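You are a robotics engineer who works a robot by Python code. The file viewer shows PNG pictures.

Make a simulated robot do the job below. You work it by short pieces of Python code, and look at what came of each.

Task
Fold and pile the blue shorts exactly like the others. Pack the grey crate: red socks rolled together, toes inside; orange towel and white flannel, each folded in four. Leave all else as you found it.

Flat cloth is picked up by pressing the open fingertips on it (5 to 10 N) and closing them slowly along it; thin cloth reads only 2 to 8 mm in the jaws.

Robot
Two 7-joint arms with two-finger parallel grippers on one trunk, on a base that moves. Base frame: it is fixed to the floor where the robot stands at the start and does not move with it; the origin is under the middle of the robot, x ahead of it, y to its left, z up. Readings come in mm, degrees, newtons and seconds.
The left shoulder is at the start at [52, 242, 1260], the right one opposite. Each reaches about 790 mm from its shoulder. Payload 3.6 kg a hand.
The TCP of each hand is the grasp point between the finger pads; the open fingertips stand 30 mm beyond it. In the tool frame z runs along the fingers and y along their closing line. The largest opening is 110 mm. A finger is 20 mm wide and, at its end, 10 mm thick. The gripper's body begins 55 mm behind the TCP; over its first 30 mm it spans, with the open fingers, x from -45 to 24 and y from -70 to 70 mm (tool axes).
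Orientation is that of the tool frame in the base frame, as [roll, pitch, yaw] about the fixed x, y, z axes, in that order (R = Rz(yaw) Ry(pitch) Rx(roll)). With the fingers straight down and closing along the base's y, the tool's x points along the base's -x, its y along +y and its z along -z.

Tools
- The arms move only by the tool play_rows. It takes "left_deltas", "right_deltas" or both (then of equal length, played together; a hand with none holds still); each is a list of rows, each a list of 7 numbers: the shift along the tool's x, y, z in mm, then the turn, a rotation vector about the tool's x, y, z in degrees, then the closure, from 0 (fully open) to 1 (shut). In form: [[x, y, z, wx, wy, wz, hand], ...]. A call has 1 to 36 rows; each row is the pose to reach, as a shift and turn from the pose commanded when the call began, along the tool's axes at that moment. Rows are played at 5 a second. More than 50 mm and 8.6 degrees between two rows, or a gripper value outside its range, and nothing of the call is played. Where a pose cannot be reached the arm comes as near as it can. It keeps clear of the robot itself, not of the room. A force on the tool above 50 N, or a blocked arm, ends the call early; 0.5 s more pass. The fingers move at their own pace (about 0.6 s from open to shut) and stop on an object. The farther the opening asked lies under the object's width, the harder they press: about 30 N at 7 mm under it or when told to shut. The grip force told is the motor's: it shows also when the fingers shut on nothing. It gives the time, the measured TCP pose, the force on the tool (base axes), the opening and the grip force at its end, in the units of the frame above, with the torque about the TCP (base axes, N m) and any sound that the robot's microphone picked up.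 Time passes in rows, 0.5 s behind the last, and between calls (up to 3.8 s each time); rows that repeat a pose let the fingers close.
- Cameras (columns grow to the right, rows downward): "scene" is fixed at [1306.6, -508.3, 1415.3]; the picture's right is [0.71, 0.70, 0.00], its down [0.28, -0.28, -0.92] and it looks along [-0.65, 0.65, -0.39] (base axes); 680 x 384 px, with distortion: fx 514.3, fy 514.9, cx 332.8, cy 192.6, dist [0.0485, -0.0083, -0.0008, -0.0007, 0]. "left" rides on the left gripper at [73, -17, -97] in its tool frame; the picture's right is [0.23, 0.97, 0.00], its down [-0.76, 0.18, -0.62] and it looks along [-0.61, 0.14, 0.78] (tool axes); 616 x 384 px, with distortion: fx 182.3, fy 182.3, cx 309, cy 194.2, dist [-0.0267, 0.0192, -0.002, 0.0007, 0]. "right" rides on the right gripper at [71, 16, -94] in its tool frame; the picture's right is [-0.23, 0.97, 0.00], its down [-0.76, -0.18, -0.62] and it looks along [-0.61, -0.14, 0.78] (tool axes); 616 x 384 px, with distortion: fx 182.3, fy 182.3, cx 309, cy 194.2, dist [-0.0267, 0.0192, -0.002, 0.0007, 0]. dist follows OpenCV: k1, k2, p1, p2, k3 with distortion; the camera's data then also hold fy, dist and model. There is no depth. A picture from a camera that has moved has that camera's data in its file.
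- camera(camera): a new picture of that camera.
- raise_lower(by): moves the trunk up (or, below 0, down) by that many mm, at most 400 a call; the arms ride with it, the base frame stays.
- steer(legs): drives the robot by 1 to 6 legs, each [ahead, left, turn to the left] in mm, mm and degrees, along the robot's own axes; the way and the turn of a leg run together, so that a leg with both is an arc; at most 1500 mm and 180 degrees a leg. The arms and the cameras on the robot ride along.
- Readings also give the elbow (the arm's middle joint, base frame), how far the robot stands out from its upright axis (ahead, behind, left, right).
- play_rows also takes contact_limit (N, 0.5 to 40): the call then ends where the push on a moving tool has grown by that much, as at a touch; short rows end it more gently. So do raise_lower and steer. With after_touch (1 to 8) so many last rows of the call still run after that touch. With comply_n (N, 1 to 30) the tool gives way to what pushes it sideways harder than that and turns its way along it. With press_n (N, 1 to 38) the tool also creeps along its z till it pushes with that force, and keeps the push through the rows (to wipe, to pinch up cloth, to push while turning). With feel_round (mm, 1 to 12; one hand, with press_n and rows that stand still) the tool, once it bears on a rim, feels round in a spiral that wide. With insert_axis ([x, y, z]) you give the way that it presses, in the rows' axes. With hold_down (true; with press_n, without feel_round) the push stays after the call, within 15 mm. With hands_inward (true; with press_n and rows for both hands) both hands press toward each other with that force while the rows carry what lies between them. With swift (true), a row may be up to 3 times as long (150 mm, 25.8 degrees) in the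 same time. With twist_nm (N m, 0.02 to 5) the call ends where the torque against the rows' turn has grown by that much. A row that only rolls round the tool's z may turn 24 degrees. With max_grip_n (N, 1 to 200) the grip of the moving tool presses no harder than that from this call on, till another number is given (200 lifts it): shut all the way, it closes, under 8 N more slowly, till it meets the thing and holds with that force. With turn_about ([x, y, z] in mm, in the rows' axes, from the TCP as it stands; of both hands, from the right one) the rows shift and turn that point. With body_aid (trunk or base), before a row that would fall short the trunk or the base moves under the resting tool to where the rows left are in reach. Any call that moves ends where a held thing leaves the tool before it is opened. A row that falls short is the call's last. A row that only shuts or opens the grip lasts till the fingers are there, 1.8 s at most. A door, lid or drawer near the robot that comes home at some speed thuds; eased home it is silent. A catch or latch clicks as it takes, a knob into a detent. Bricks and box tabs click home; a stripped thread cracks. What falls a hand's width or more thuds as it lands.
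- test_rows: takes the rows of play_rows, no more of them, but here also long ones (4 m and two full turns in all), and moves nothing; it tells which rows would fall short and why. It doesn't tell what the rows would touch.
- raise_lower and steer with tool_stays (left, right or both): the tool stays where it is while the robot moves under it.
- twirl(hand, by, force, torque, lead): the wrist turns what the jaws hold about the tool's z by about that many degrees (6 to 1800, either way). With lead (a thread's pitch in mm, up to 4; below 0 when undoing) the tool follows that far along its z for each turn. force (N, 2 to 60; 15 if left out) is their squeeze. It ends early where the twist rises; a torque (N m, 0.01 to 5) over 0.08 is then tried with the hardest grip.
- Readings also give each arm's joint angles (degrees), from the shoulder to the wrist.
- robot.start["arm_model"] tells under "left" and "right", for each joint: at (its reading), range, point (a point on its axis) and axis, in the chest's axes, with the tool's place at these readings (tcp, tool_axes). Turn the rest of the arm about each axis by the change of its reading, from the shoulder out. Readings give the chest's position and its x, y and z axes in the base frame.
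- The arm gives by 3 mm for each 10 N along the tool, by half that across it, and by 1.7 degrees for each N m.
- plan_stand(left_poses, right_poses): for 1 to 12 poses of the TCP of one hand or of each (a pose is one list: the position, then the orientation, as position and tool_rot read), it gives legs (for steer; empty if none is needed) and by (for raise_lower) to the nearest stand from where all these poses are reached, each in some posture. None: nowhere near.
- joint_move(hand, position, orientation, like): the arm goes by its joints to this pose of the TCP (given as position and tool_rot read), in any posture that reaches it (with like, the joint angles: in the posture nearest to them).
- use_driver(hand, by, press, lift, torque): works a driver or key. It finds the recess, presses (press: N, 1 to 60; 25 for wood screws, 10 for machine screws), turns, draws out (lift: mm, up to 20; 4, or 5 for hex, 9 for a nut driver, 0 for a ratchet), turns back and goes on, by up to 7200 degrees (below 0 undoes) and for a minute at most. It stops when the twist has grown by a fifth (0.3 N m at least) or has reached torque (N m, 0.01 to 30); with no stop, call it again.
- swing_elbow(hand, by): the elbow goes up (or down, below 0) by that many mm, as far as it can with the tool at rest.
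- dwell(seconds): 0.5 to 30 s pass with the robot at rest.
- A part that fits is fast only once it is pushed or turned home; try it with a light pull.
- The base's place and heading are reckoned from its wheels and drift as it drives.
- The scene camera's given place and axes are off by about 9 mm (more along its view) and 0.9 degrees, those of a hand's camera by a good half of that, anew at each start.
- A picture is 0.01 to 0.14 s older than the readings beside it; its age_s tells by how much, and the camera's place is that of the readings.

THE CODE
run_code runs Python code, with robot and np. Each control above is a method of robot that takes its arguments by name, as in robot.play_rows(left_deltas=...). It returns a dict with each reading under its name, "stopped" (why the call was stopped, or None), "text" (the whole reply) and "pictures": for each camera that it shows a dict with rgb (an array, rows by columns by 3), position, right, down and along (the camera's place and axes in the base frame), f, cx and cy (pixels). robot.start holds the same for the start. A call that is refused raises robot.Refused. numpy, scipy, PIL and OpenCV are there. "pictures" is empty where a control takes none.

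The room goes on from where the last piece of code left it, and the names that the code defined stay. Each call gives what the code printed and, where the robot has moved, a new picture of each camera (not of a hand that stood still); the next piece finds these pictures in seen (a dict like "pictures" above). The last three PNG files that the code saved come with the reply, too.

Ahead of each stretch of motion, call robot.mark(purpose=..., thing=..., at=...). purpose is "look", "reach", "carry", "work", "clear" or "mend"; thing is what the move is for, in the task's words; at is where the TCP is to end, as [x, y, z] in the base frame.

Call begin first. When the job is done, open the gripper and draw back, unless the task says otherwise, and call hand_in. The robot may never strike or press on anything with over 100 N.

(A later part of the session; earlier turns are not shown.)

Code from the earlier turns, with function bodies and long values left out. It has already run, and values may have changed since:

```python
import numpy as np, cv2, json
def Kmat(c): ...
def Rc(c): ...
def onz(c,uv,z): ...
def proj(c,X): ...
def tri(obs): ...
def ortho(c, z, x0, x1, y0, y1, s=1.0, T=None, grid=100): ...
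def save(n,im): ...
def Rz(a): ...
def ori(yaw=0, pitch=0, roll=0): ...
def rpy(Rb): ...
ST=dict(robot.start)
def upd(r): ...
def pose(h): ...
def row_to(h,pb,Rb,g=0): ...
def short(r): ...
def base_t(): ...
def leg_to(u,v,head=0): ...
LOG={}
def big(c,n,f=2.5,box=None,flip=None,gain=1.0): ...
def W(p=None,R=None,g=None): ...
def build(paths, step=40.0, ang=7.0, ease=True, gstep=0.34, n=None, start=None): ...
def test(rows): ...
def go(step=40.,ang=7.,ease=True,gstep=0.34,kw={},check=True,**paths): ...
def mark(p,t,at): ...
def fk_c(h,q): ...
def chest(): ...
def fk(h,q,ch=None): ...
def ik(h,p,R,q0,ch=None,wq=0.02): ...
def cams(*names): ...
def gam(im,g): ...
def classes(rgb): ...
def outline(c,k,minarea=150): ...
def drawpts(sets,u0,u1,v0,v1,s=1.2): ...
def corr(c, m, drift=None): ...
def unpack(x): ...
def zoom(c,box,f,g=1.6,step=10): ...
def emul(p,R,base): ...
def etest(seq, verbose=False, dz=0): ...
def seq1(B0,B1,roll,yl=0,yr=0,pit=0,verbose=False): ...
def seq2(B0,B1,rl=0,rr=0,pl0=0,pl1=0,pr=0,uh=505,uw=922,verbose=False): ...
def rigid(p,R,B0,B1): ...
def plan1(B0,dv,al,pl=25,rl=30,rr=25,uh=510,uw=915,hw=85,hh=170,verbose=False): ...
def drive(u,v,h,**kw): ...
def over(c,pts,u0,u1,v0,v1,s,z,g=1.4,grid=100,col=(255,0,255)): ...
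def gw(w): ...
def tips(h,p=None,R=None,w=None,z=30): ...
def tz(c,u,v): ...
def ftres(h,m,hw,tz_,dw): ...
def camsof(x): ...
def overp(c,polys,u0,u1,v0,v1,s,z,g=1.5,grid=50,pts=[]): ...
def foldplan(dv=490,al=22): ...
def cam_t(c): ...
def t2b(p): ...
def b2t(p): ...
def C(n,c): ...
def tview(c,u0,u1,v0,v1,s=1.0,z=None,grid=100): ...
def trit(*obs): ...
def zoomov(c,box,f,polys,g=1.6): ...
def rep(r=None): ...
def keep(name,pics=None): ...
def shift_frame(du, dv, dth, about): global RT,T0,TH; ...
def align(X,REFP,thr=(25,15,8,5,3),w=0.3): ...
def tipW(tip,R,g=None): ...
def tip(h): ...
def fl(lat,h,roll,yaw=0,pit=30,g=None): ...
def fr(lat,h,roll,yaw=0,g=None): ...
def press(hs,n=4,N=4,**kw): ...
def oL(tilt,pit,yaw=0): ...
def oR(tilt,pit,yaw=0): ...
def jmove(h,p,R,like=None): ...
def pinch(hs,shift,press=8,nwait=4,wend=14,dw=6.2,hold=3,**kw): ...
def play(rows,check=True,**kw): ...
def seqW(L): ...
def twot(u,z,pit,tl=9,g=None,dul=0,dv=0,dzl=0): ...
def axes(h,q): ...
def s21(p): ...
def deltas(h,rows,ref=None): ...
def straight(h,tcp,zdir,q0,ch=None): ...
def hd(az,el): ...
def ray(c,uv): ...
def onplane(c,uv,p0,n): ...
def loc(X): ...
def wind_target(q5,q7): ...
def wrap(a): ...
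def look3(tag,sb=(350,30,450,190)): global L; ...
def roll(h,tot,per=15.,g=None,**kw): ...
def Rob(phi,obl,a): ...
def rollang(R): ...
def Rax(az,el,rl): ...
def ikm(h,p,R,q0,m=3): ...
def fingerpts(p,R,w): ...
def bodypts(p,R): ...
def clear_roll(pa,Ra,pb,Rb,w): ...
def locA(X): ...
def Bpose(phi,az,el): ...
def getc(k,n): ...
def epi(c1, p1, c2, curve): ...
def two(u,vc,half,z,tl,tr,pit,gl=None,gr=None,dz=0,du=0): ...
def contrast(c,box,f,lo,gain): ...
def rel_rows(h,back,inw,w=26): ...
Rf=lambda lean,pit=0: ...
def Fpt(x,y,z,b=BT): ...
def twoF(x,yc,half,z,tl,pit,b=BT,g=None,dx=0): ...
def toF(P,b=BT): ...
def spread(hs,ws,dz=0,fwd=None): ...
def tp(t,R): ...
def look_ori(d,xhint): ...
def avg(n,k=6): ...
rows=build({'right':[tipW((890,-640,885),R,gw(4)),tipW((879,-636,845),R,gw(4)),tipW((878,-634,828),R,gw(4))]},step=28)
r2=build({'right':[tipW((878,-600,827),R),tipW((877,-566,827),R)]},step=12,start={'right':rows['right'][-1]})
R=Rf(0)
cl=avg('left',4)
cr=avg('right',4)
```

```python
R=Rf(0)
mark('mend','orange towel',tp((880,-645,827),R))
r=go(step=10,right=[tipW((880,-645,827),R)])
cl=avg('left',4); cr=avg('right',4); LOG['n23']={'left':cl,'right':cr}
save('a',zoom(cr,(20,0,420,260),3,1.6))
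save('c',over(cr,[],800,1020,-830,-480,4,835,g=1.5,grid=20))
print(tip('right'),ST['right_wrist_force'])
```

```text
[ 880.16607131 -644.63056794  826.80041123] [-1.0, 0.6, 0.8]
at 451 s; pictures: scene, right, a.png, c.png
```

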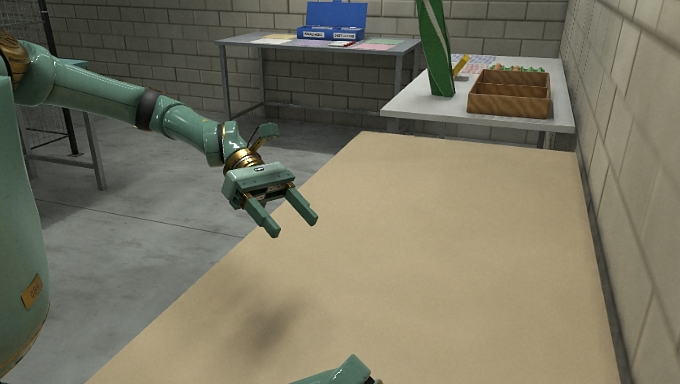

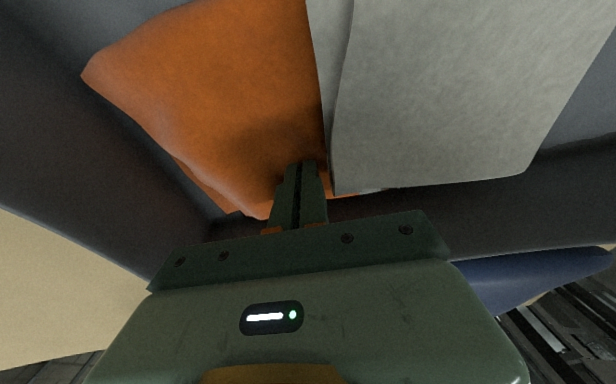

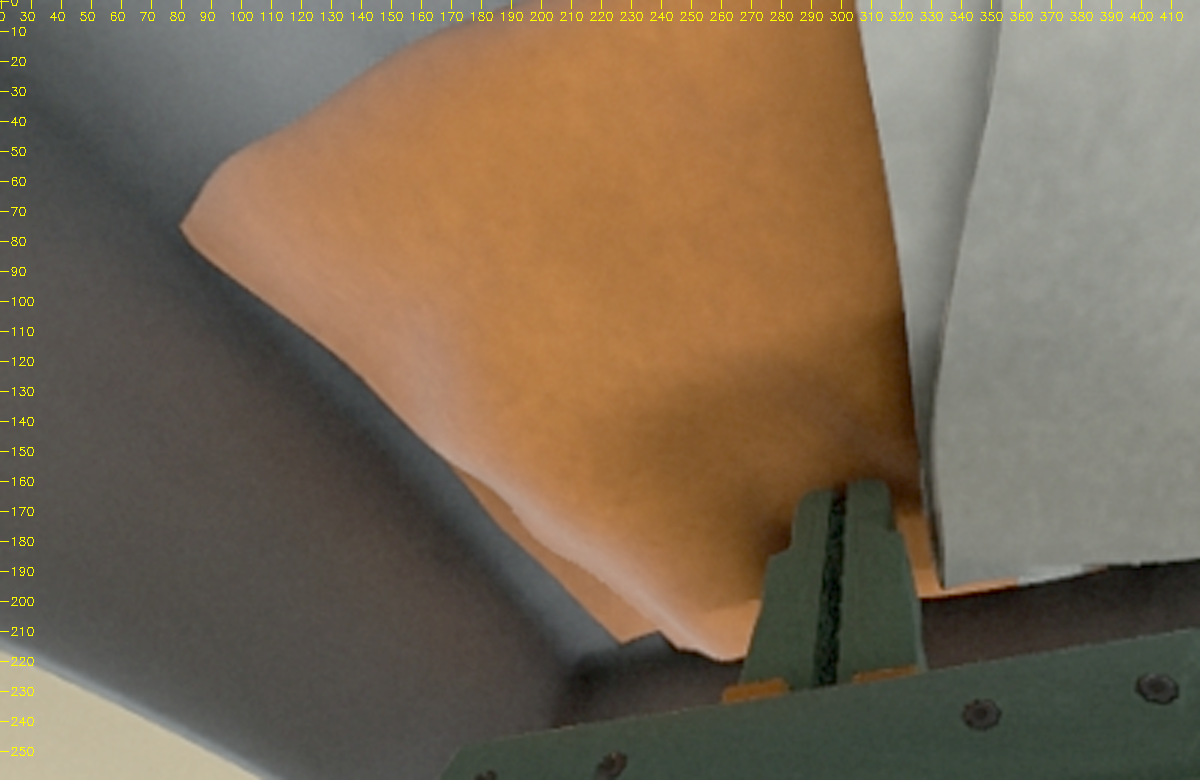

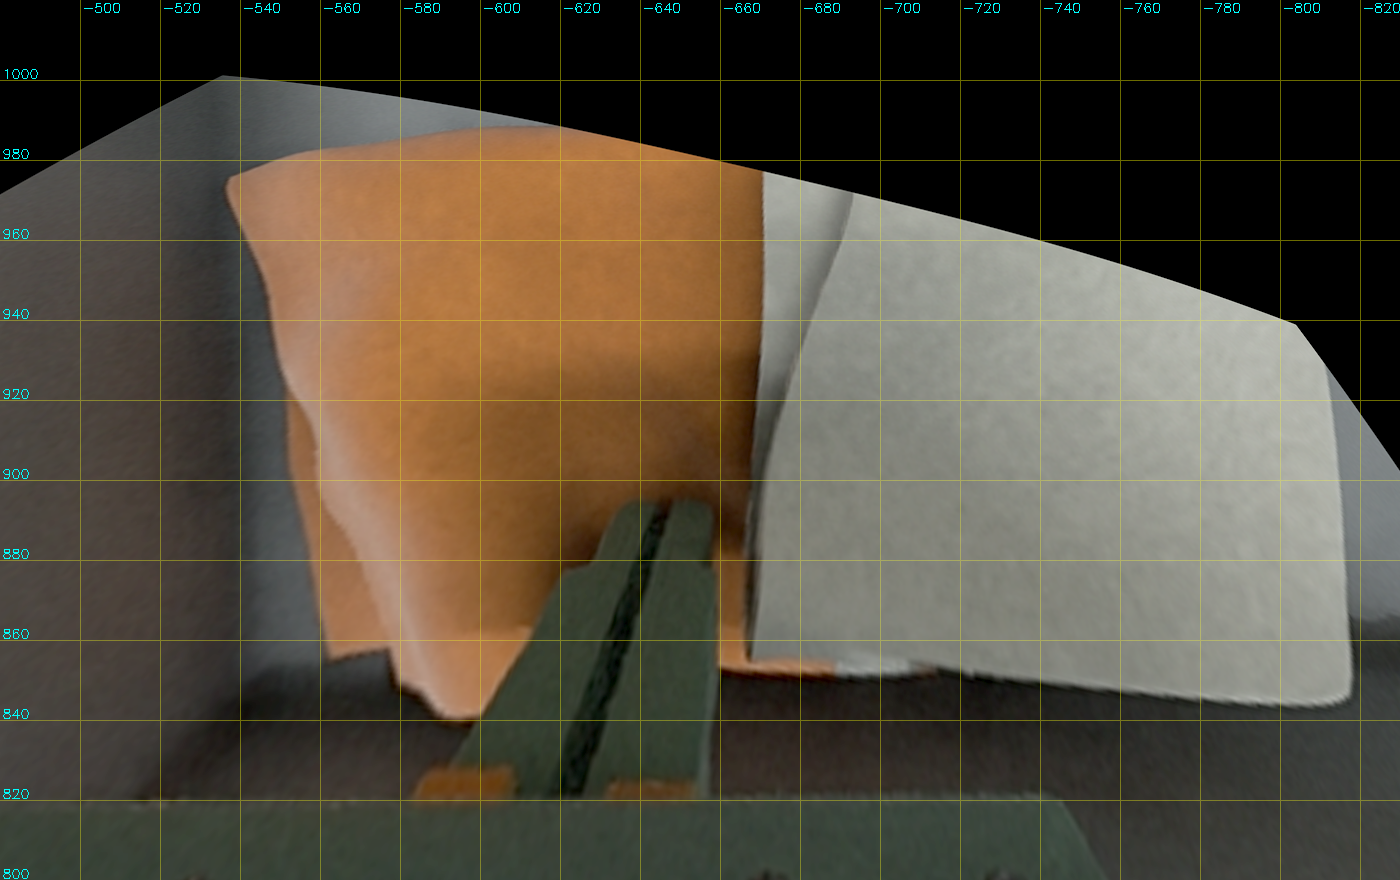

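```python
R=Rf(0)
mark('clear','orange towel',tp((935,-650,975),R))
r=go(step=30,right=[tipW((880,-642,860),R,gw(4)),tipW((900,-640,925),R,gw(30)),tipW((935,-650,975),R,gw(70))])
cl=avg('left',6); cr=avg('right',6); LOG['n24']={'left':cl,'right':cr}
save('a',zoom(cr,(180,0,500,220),4,1.4))
save('b',over(cr,[],800,1050,-850,-490,4,835,g=1.4,grid=20))
save('c',zoom(cl,(320,60,440,150),10,1.5))
print(tip('right'),cr['position'])
```

```text
[ 934.891535   -650.90675741  975.10022846] [1013.28634972 -676.59608333 1108.57191447]
at 452 s; pictures: scene, right, a.png, b.png, c.png
```

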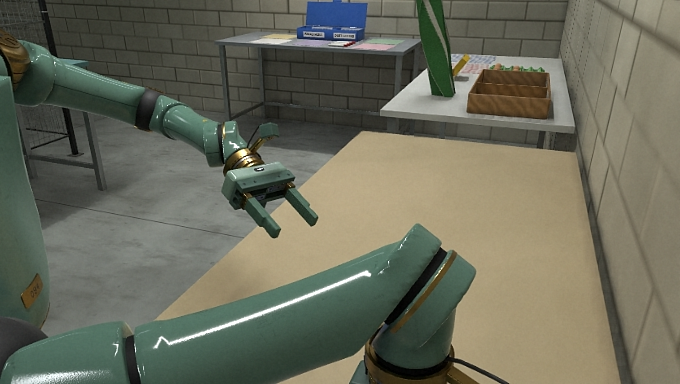

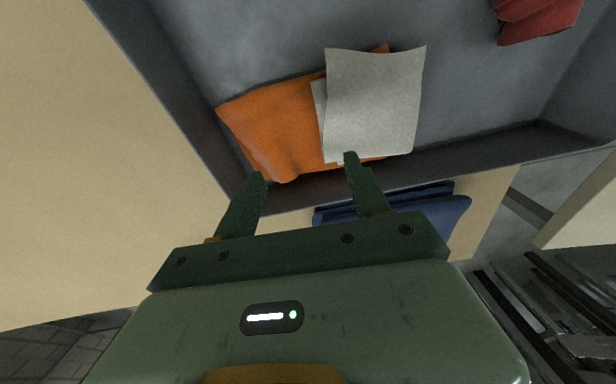

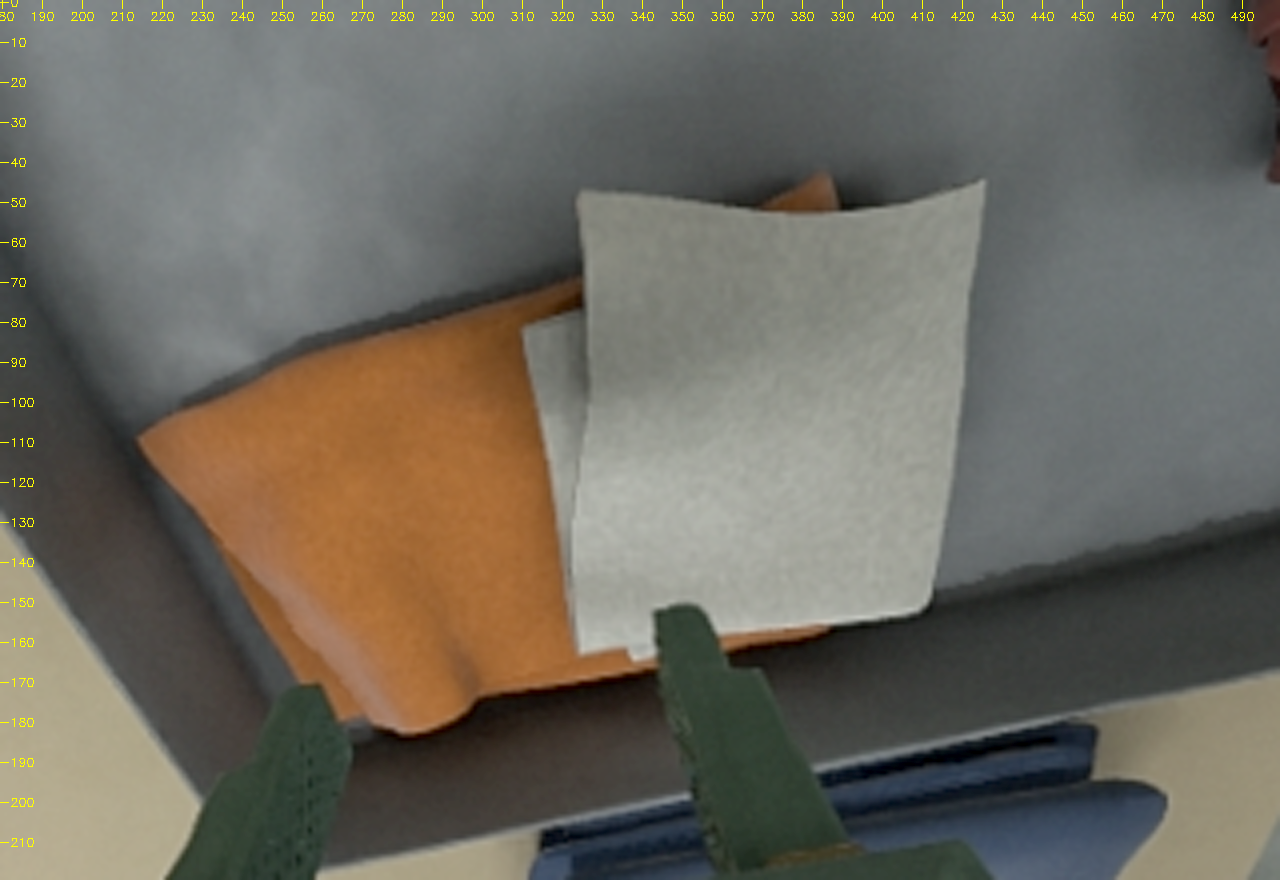

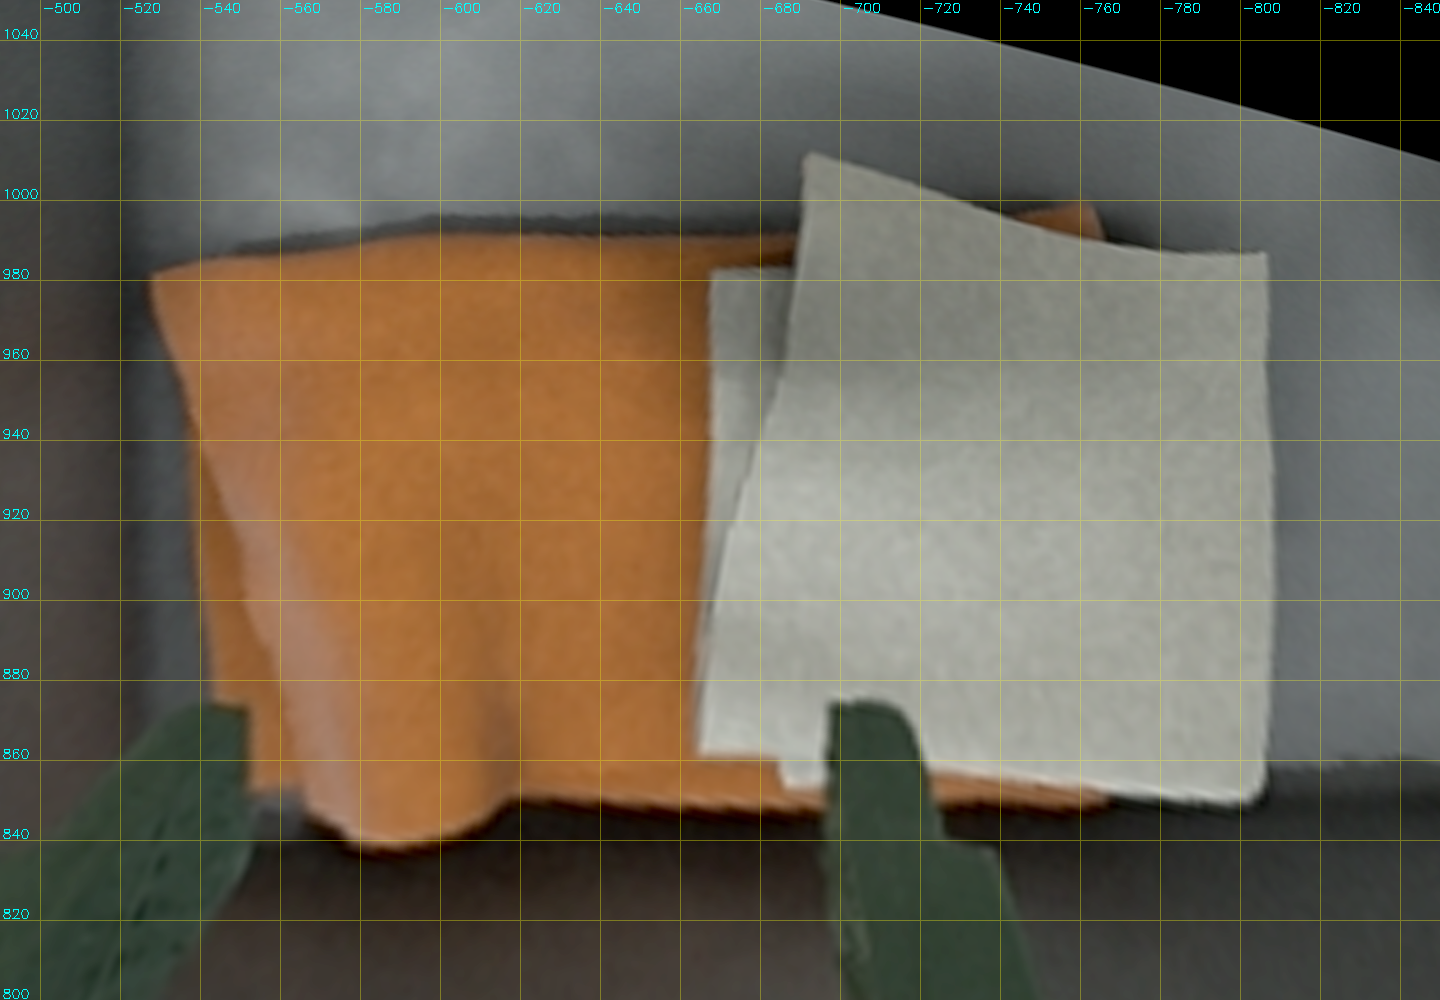

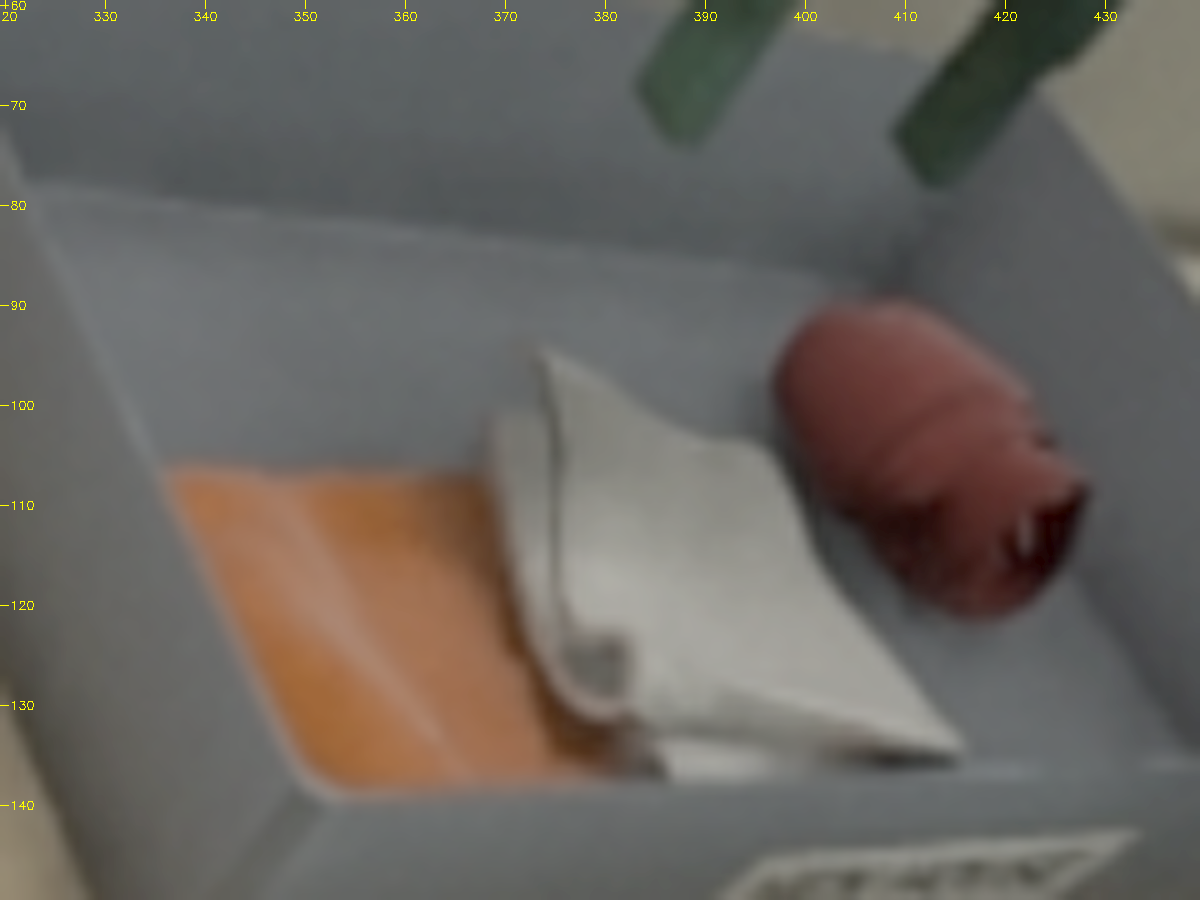

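```python
R=Rf(0)
mark('mend','orange towel',tp((866,-552,836),R))
rows=build({'right':[tipW((885,-636,895),R,gw(4)),tipW((868,-633,850),R,gw(4)),tipW((867,-628,836),R,gw(4))]},step=30)
r2=build({'right':[tipW((866,-590,835.5),R),tipW((866,-556,835),R)]},step=13,start={'right':rows['right'][-1]})
rows['right']+=r2['right']
r=play(rows)
cl=avg('left',4); cr=avg('right',4); LOG['n25']={'left':cl,'right':cr}
save('a',zoom(cr,(130,0,450,240),4,1.5))
save('c',over(cr,[],800,1000,-760,-480,4,828,g=1.5,grid=20))
print(tip('right'),ST['right_wrist_force'])
```

```text
[ 866.87112037 -555.70480199  835.10022846] [-0.1, -0.4, 0.0]
at 455 s; pictures: scene, right, a.png, c.png
```

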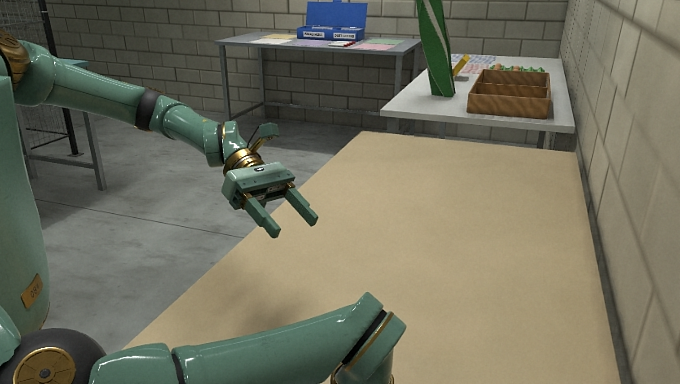

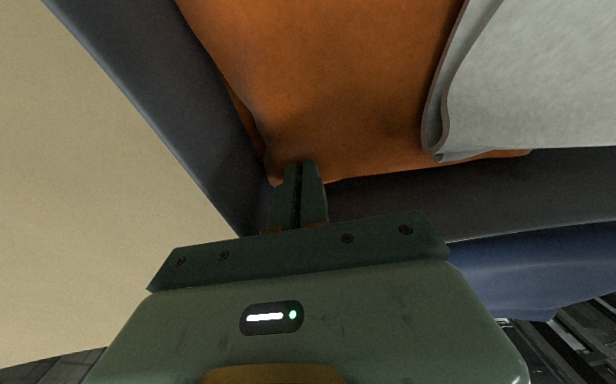

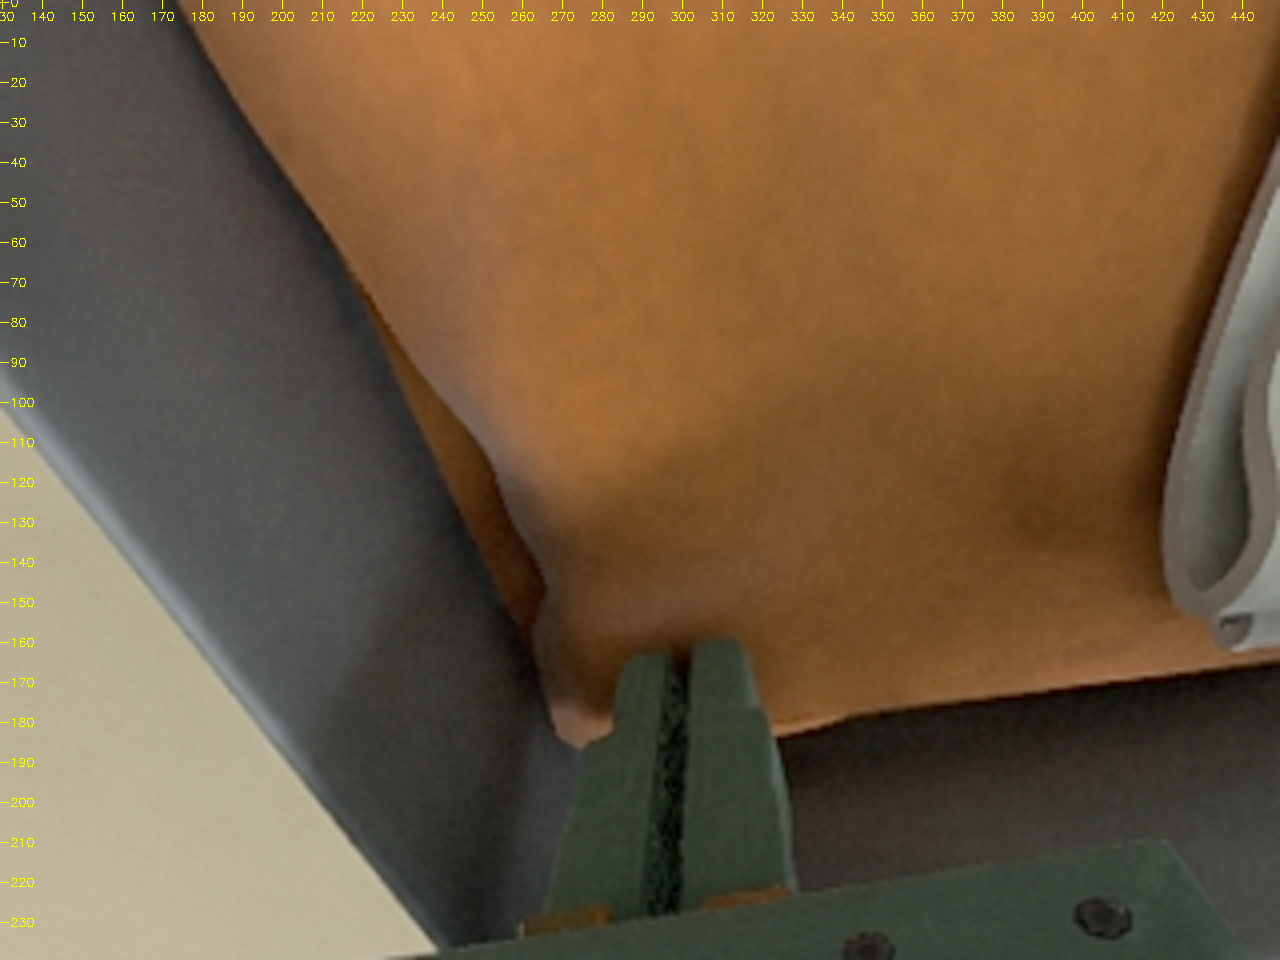

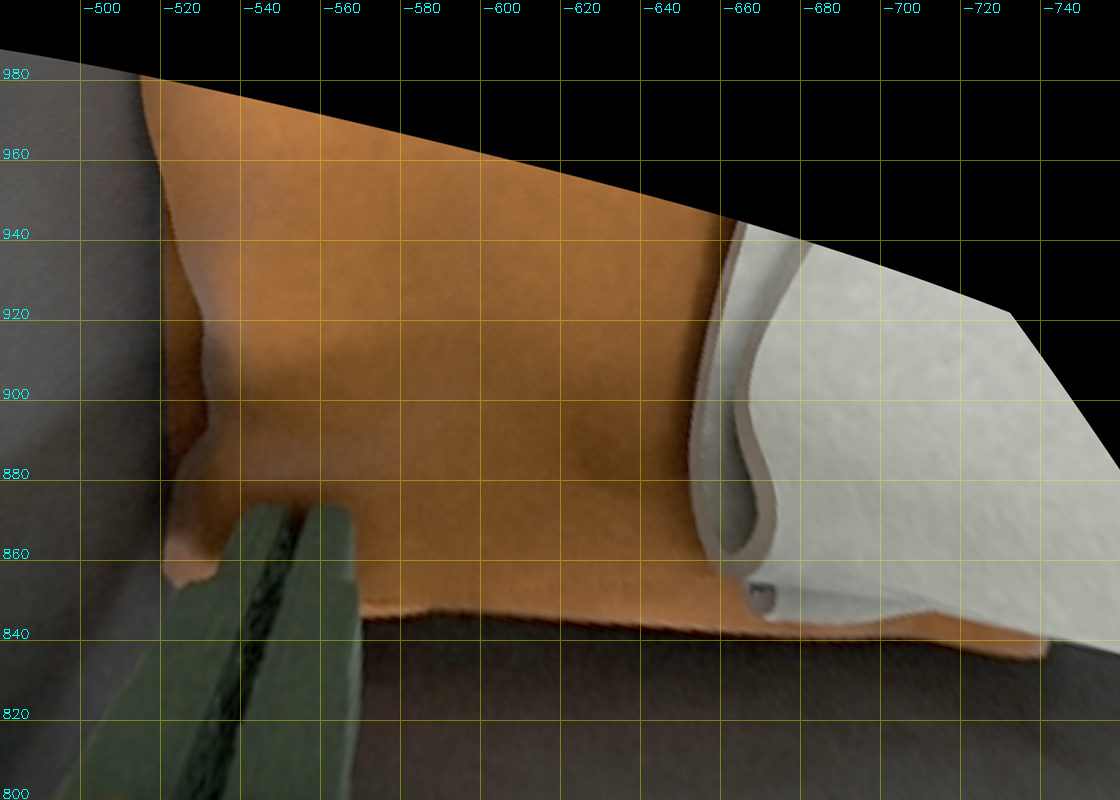

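```python
R=Rf(0)
mark('clear','orange towel',tp((885,-575,915),R))
r=go(step=25,right=[tipW((868,-552,860),R),tipW((885,-575,915),R)])
cl=avg('left',4); cr=avg('right',6); LOG['n26']={'left':cl,'right':cr}
save('a',zoom(cr,(200,0,520,200),4,1.5))
save('c',over(cr,[],800,1010,-780,-480,4,825,g=1.5,grid=20))
print(tip('right'),ST['right_wrist_force'])
```

```text
[ 884.5412457  -575.16742655  914.40077677] [-0.3, -0.1, -0.5]
at 457 s; pictures: scene, right, a.png, c.png
```

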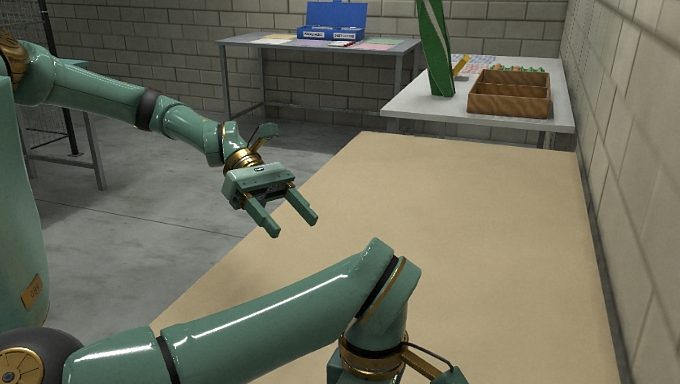

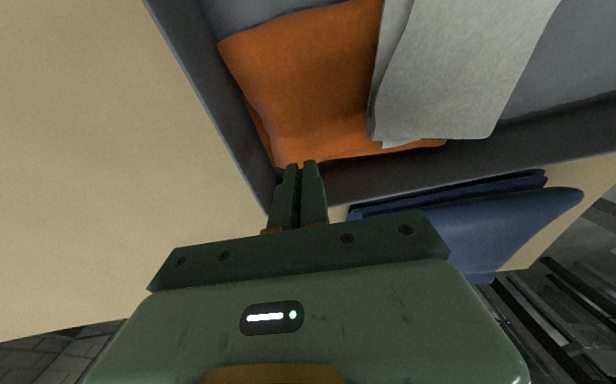

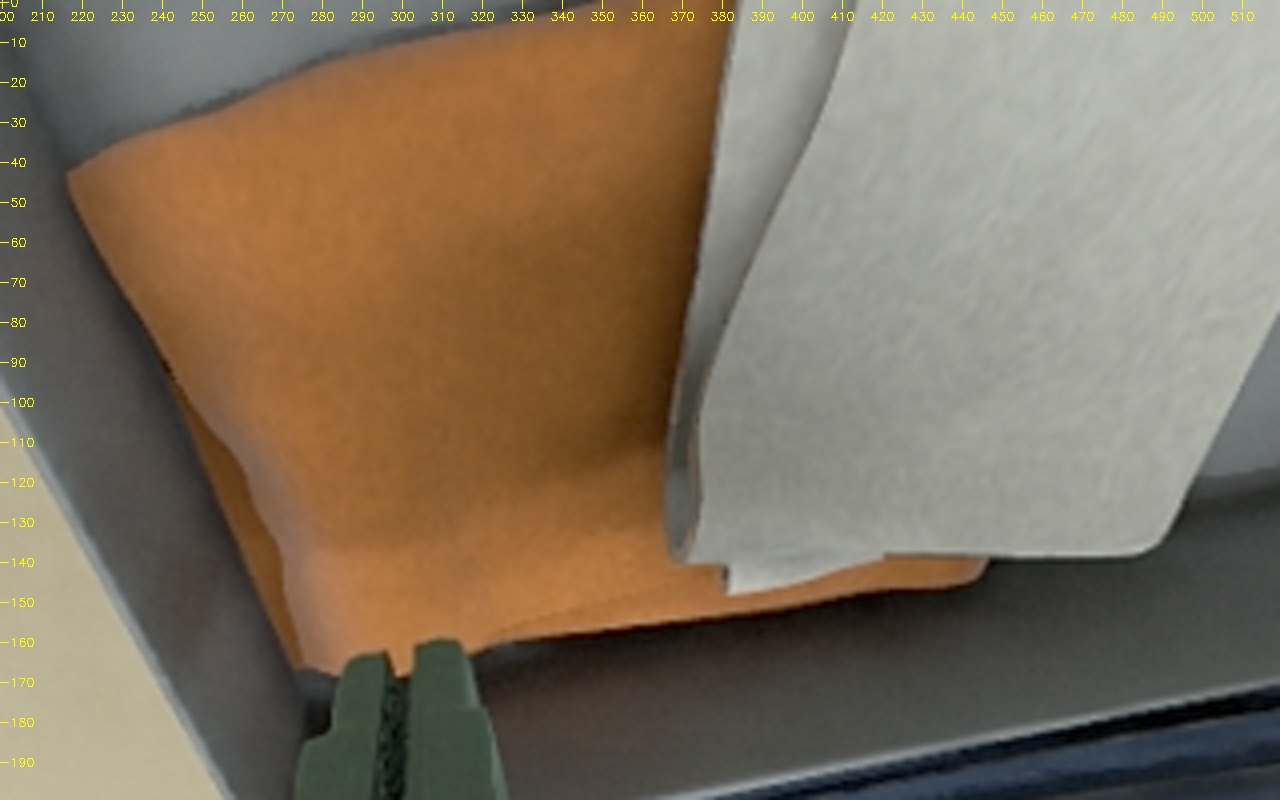

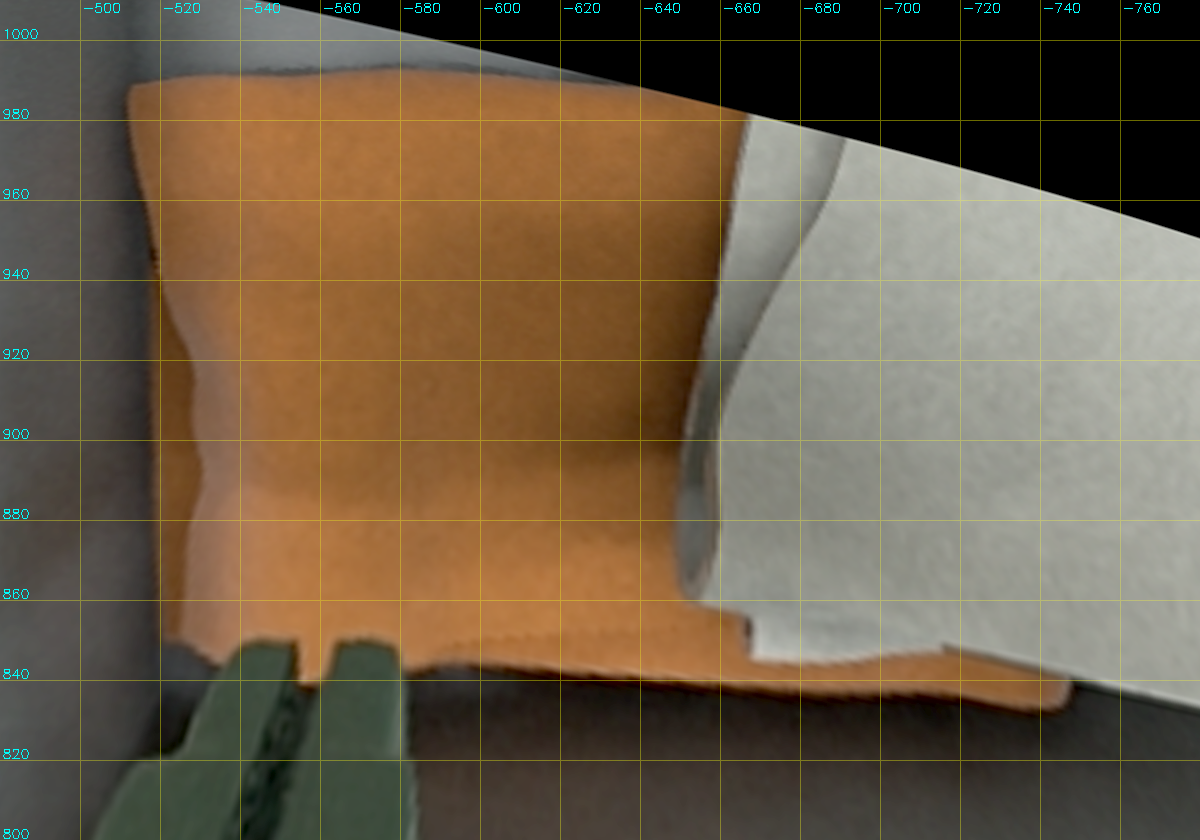

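```python
R=Rf(0)
mark('mend','orange towel',tp((916,-652,827),R))
rows=build({'right':[tipW((905,-608,865),R),tipW((910,-616,838),R),tipW((910,-617,826.5),R)]},step=25)
r2=build({'right':[tipW((918,-652,826.5),R)]},step=10,start={'right':rows['right'][-1]})
rows['right']+=r2['right']
r=play(rows)
cl=avg('left',4); cr=avg('right',4); LOG['n27']={'left':cl,'right':cr}
save('a',zoom(cr,(20,0,420,260),3,1.6))
save('c',over(cr,[],800,1020,-830,-480,4,825,g=1.5,grid=20))
print(tip('right'),ST['right_wrist_force'])
```

```text
[ 917.21934488 -652.29350333  826.90004569] [-0.8, 0.7, 0.7]
at 459 s; pictures: scene, right, a.png, c.png
```

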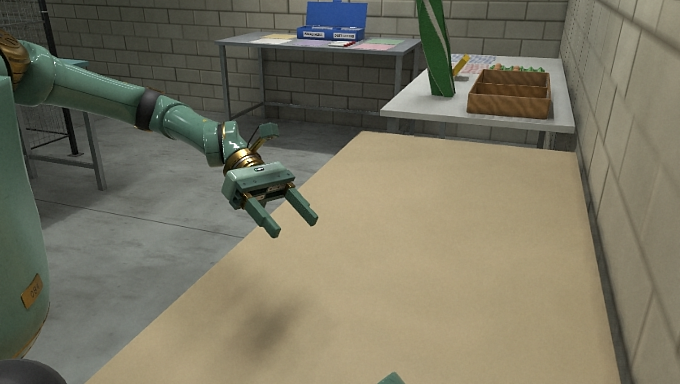

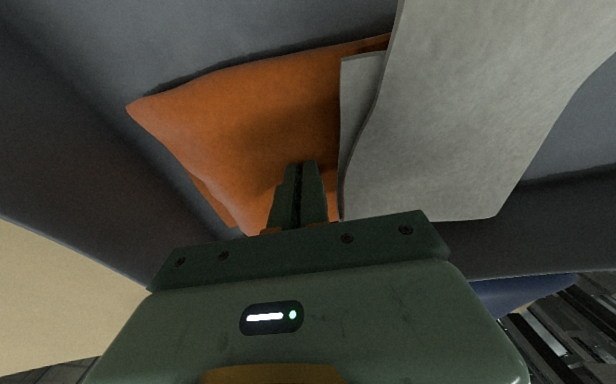

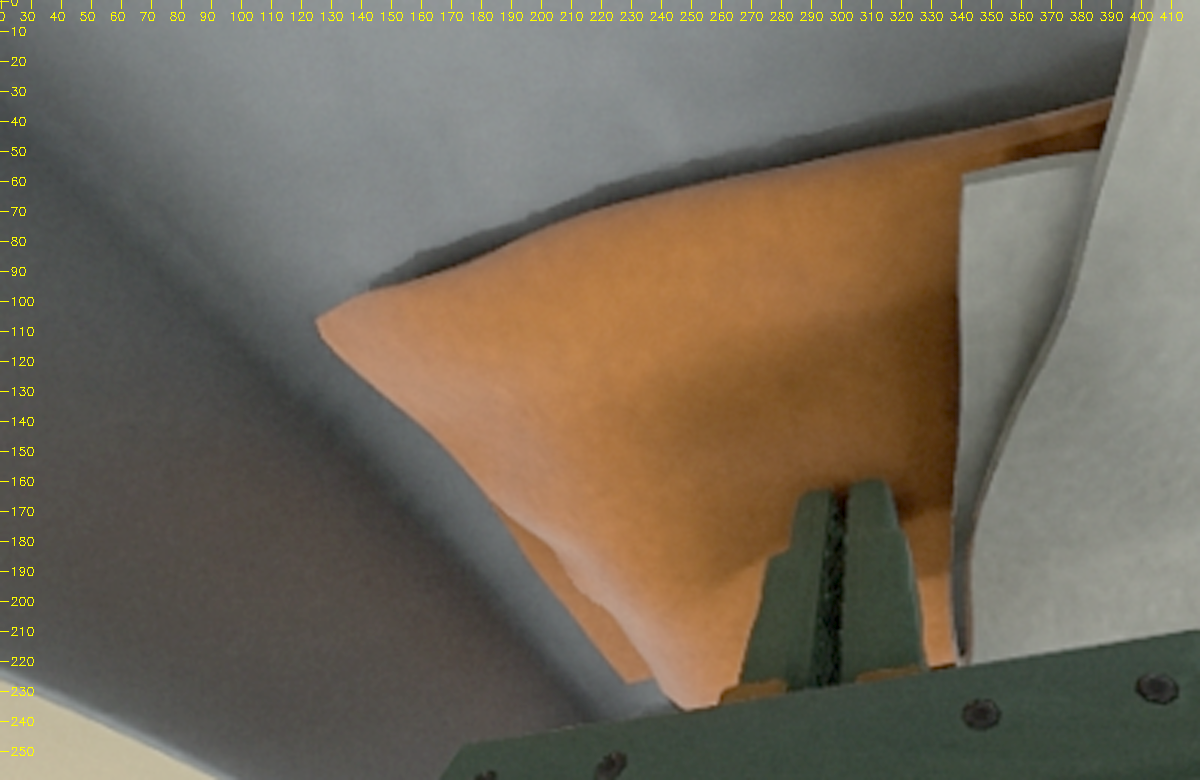

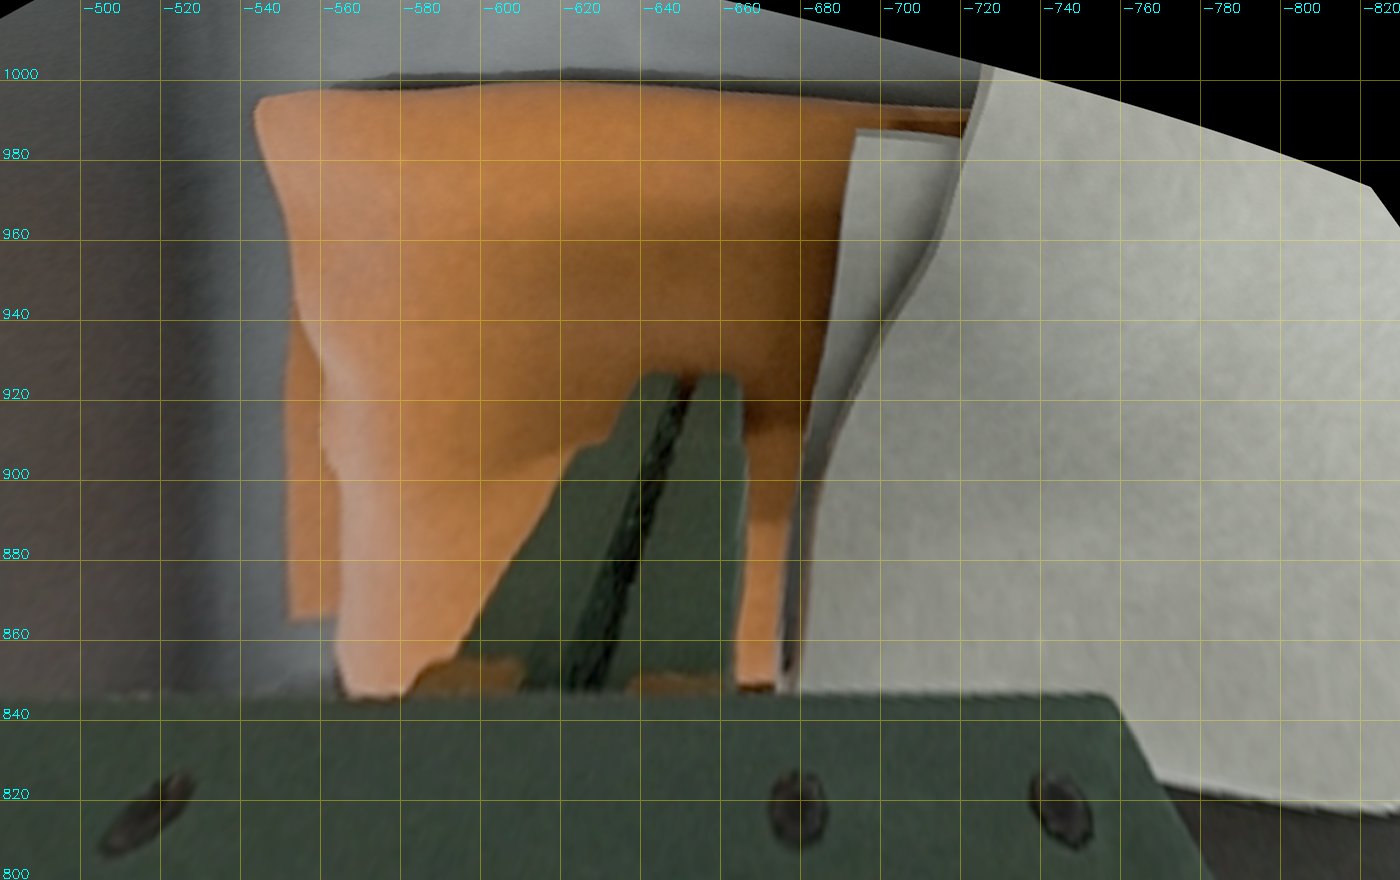

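```python
mark('clear','orange towel',tp((925,-520,925),Rf(-28)))
r=go(step=28,ang=8,right=[tipW((918,-648,862),Rf(0),gw(4)),tipW((922,-600,905),Rf(-12),gw(50)),tipW((925,-520,925),Rf(-28),gw(100))])
cl=avg('left',4); cr=avg('right',8); LOG['n28']={'left':cl,'right':cr}
save('a',zoom(cr,(190,10,440,200),6,1.6))
print(tip('right'),cr['position'])
```

```text
NOT PLAYED: right hand would fall short: row 6, 7, 8, 9 (row 6: the arm is stretched; short by 22.0 mm and 4.0 degrees; the last pose is in reach with the trunk moved by -200.0 mm; with body_aid the robot looks for a place from which the rows are in reach)
Traceback (most recent call last):
  File "code236", line 2, in <module>
    r=go(step=28,ang=8,right=[tipW((918,-648,862),Rf(0),gw(4)),tipW((922,-600,905),Rf(-12),gw(50)),tipW((925,-520,925),Rf(-28),gw(100))])
  File "code8", line 52, in go
    return play(build(paths,step,ang,ease,gstep),check=check,**kw)
  File "code55", line 6, in play
    if 'every row' not in t: print('NOT PLAYED:',t); raise RuntimeError('not in reach')
                                                     ^^^^^^^^^^^^^^^^^^^^^^^^^^^^^^^^^^
RuntimeError: not in reach
at 459 s; pictures: scene
```

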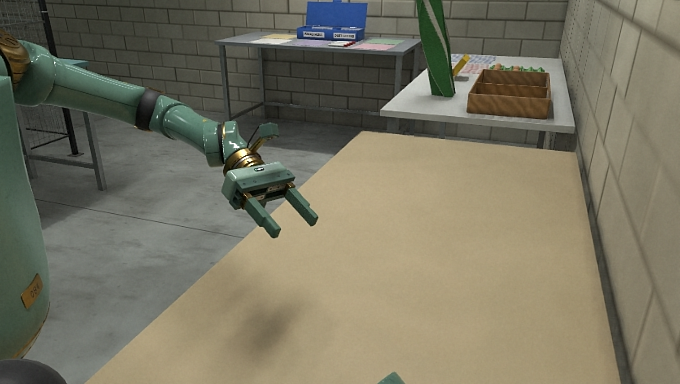

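```python
Re=Rf(0,16)
mark('clear','orange towel',tp((945,-490,925),Re))
r=go(step=28,ang=8,right=[tipW((918,-648,862),Rf(0),gw(4)),tipW((928,-590,912),Rf(0,7),gw(50)),tipW((945,-490,925),Re,gw(100))])
cl=avg('left',4); cr=avg('right',8); LOG['n28']={'left':cl,'right':cr}
save('a',zoom(cr,(310,30,560,230),6,1.6))
print(tip('right'),cr['position'])
```

```text
[ 945.70857006 -490.40900305  924.76285188] [ 983.95128829 -514.54045266 1075.03290484]
at 462 s; pictures: scene, right, a.png
```

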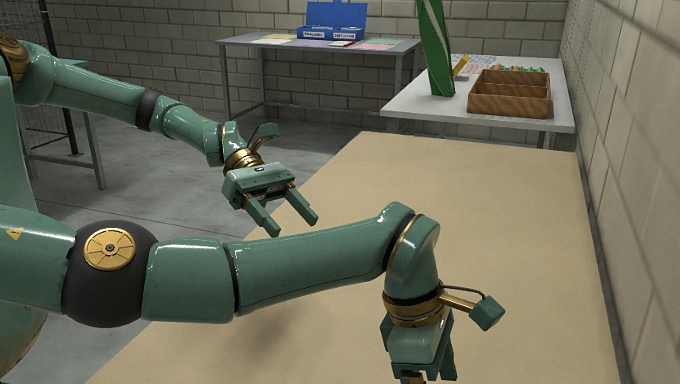

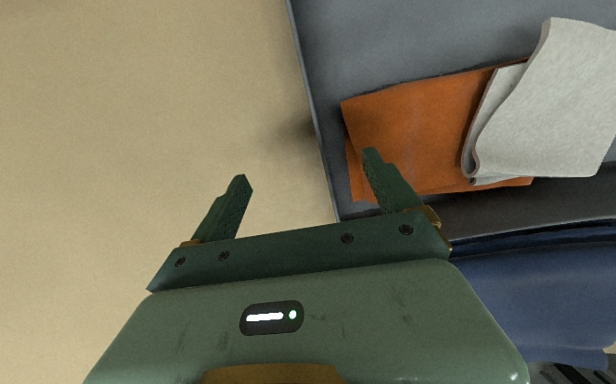

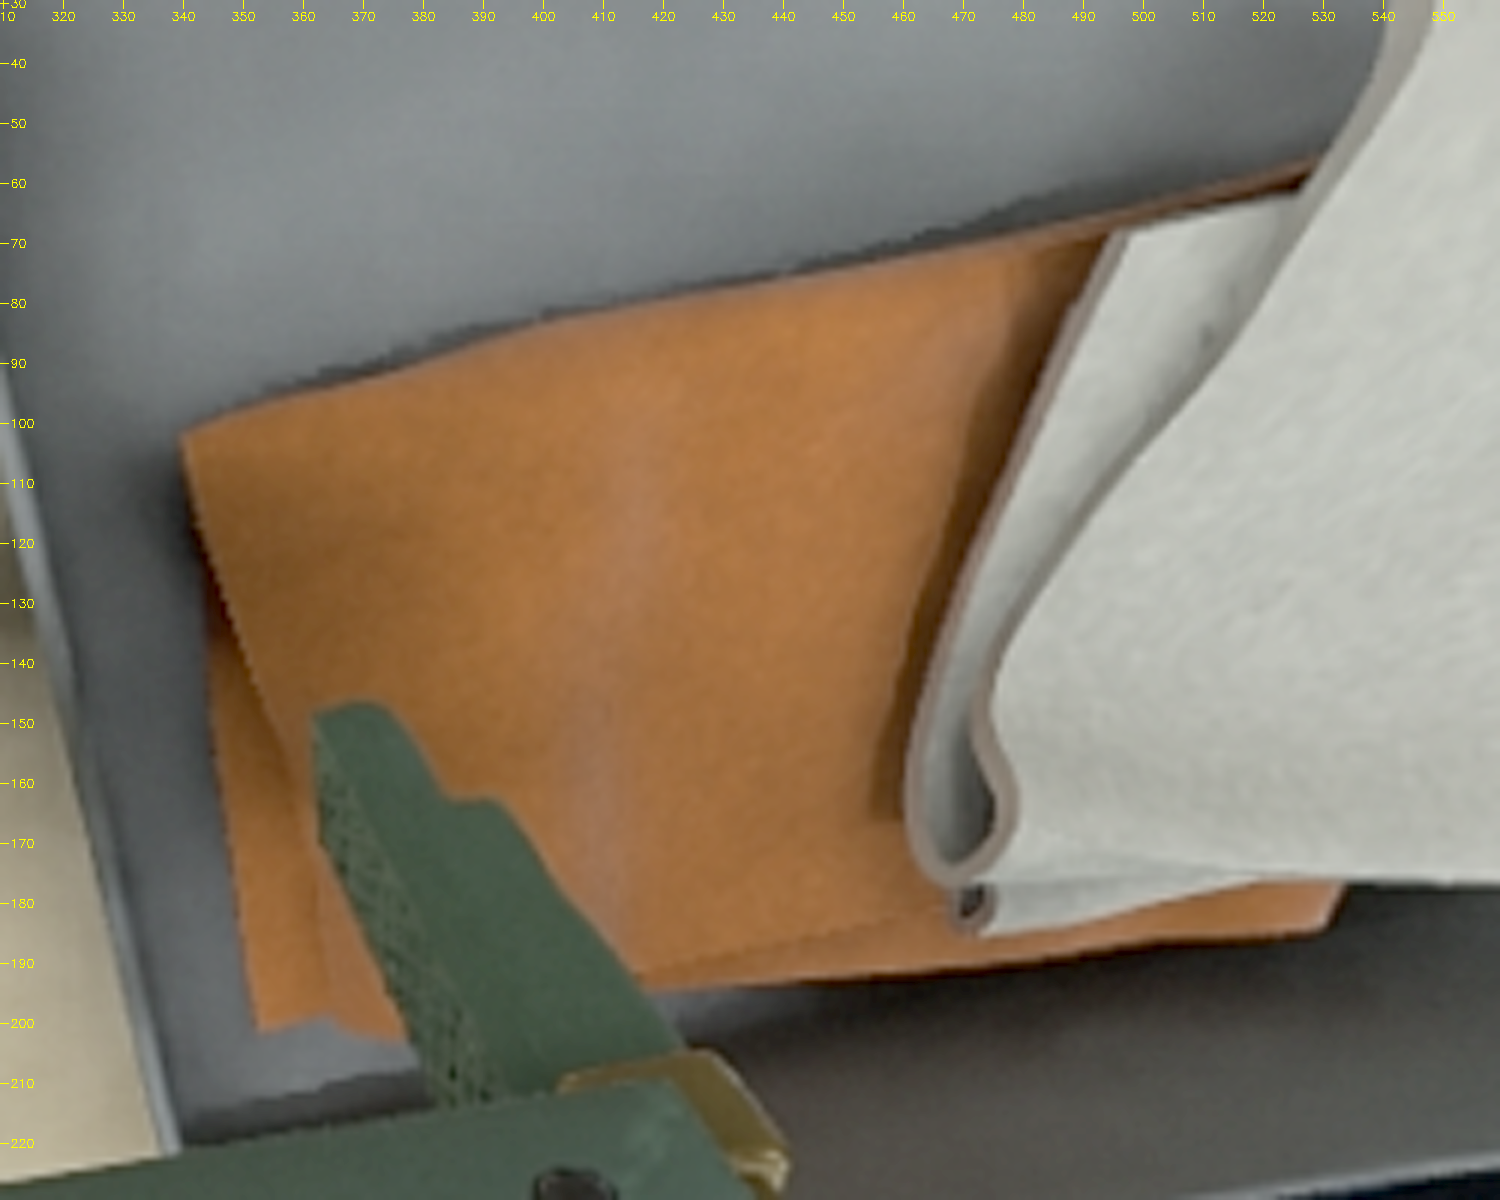

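```python
cl=avg('left',8)
save('a',zoom(cl,(320,70,450,150),11,1.5))
save('b',zoom(cr,(440,0,616,200),5,1.5))
save('c',over(cr,[],800,1050,-880,-500,3.5,850,g=1.4,grid=20))
```

```text
at 462 s; pictures: a.png, b.png, c.png
```

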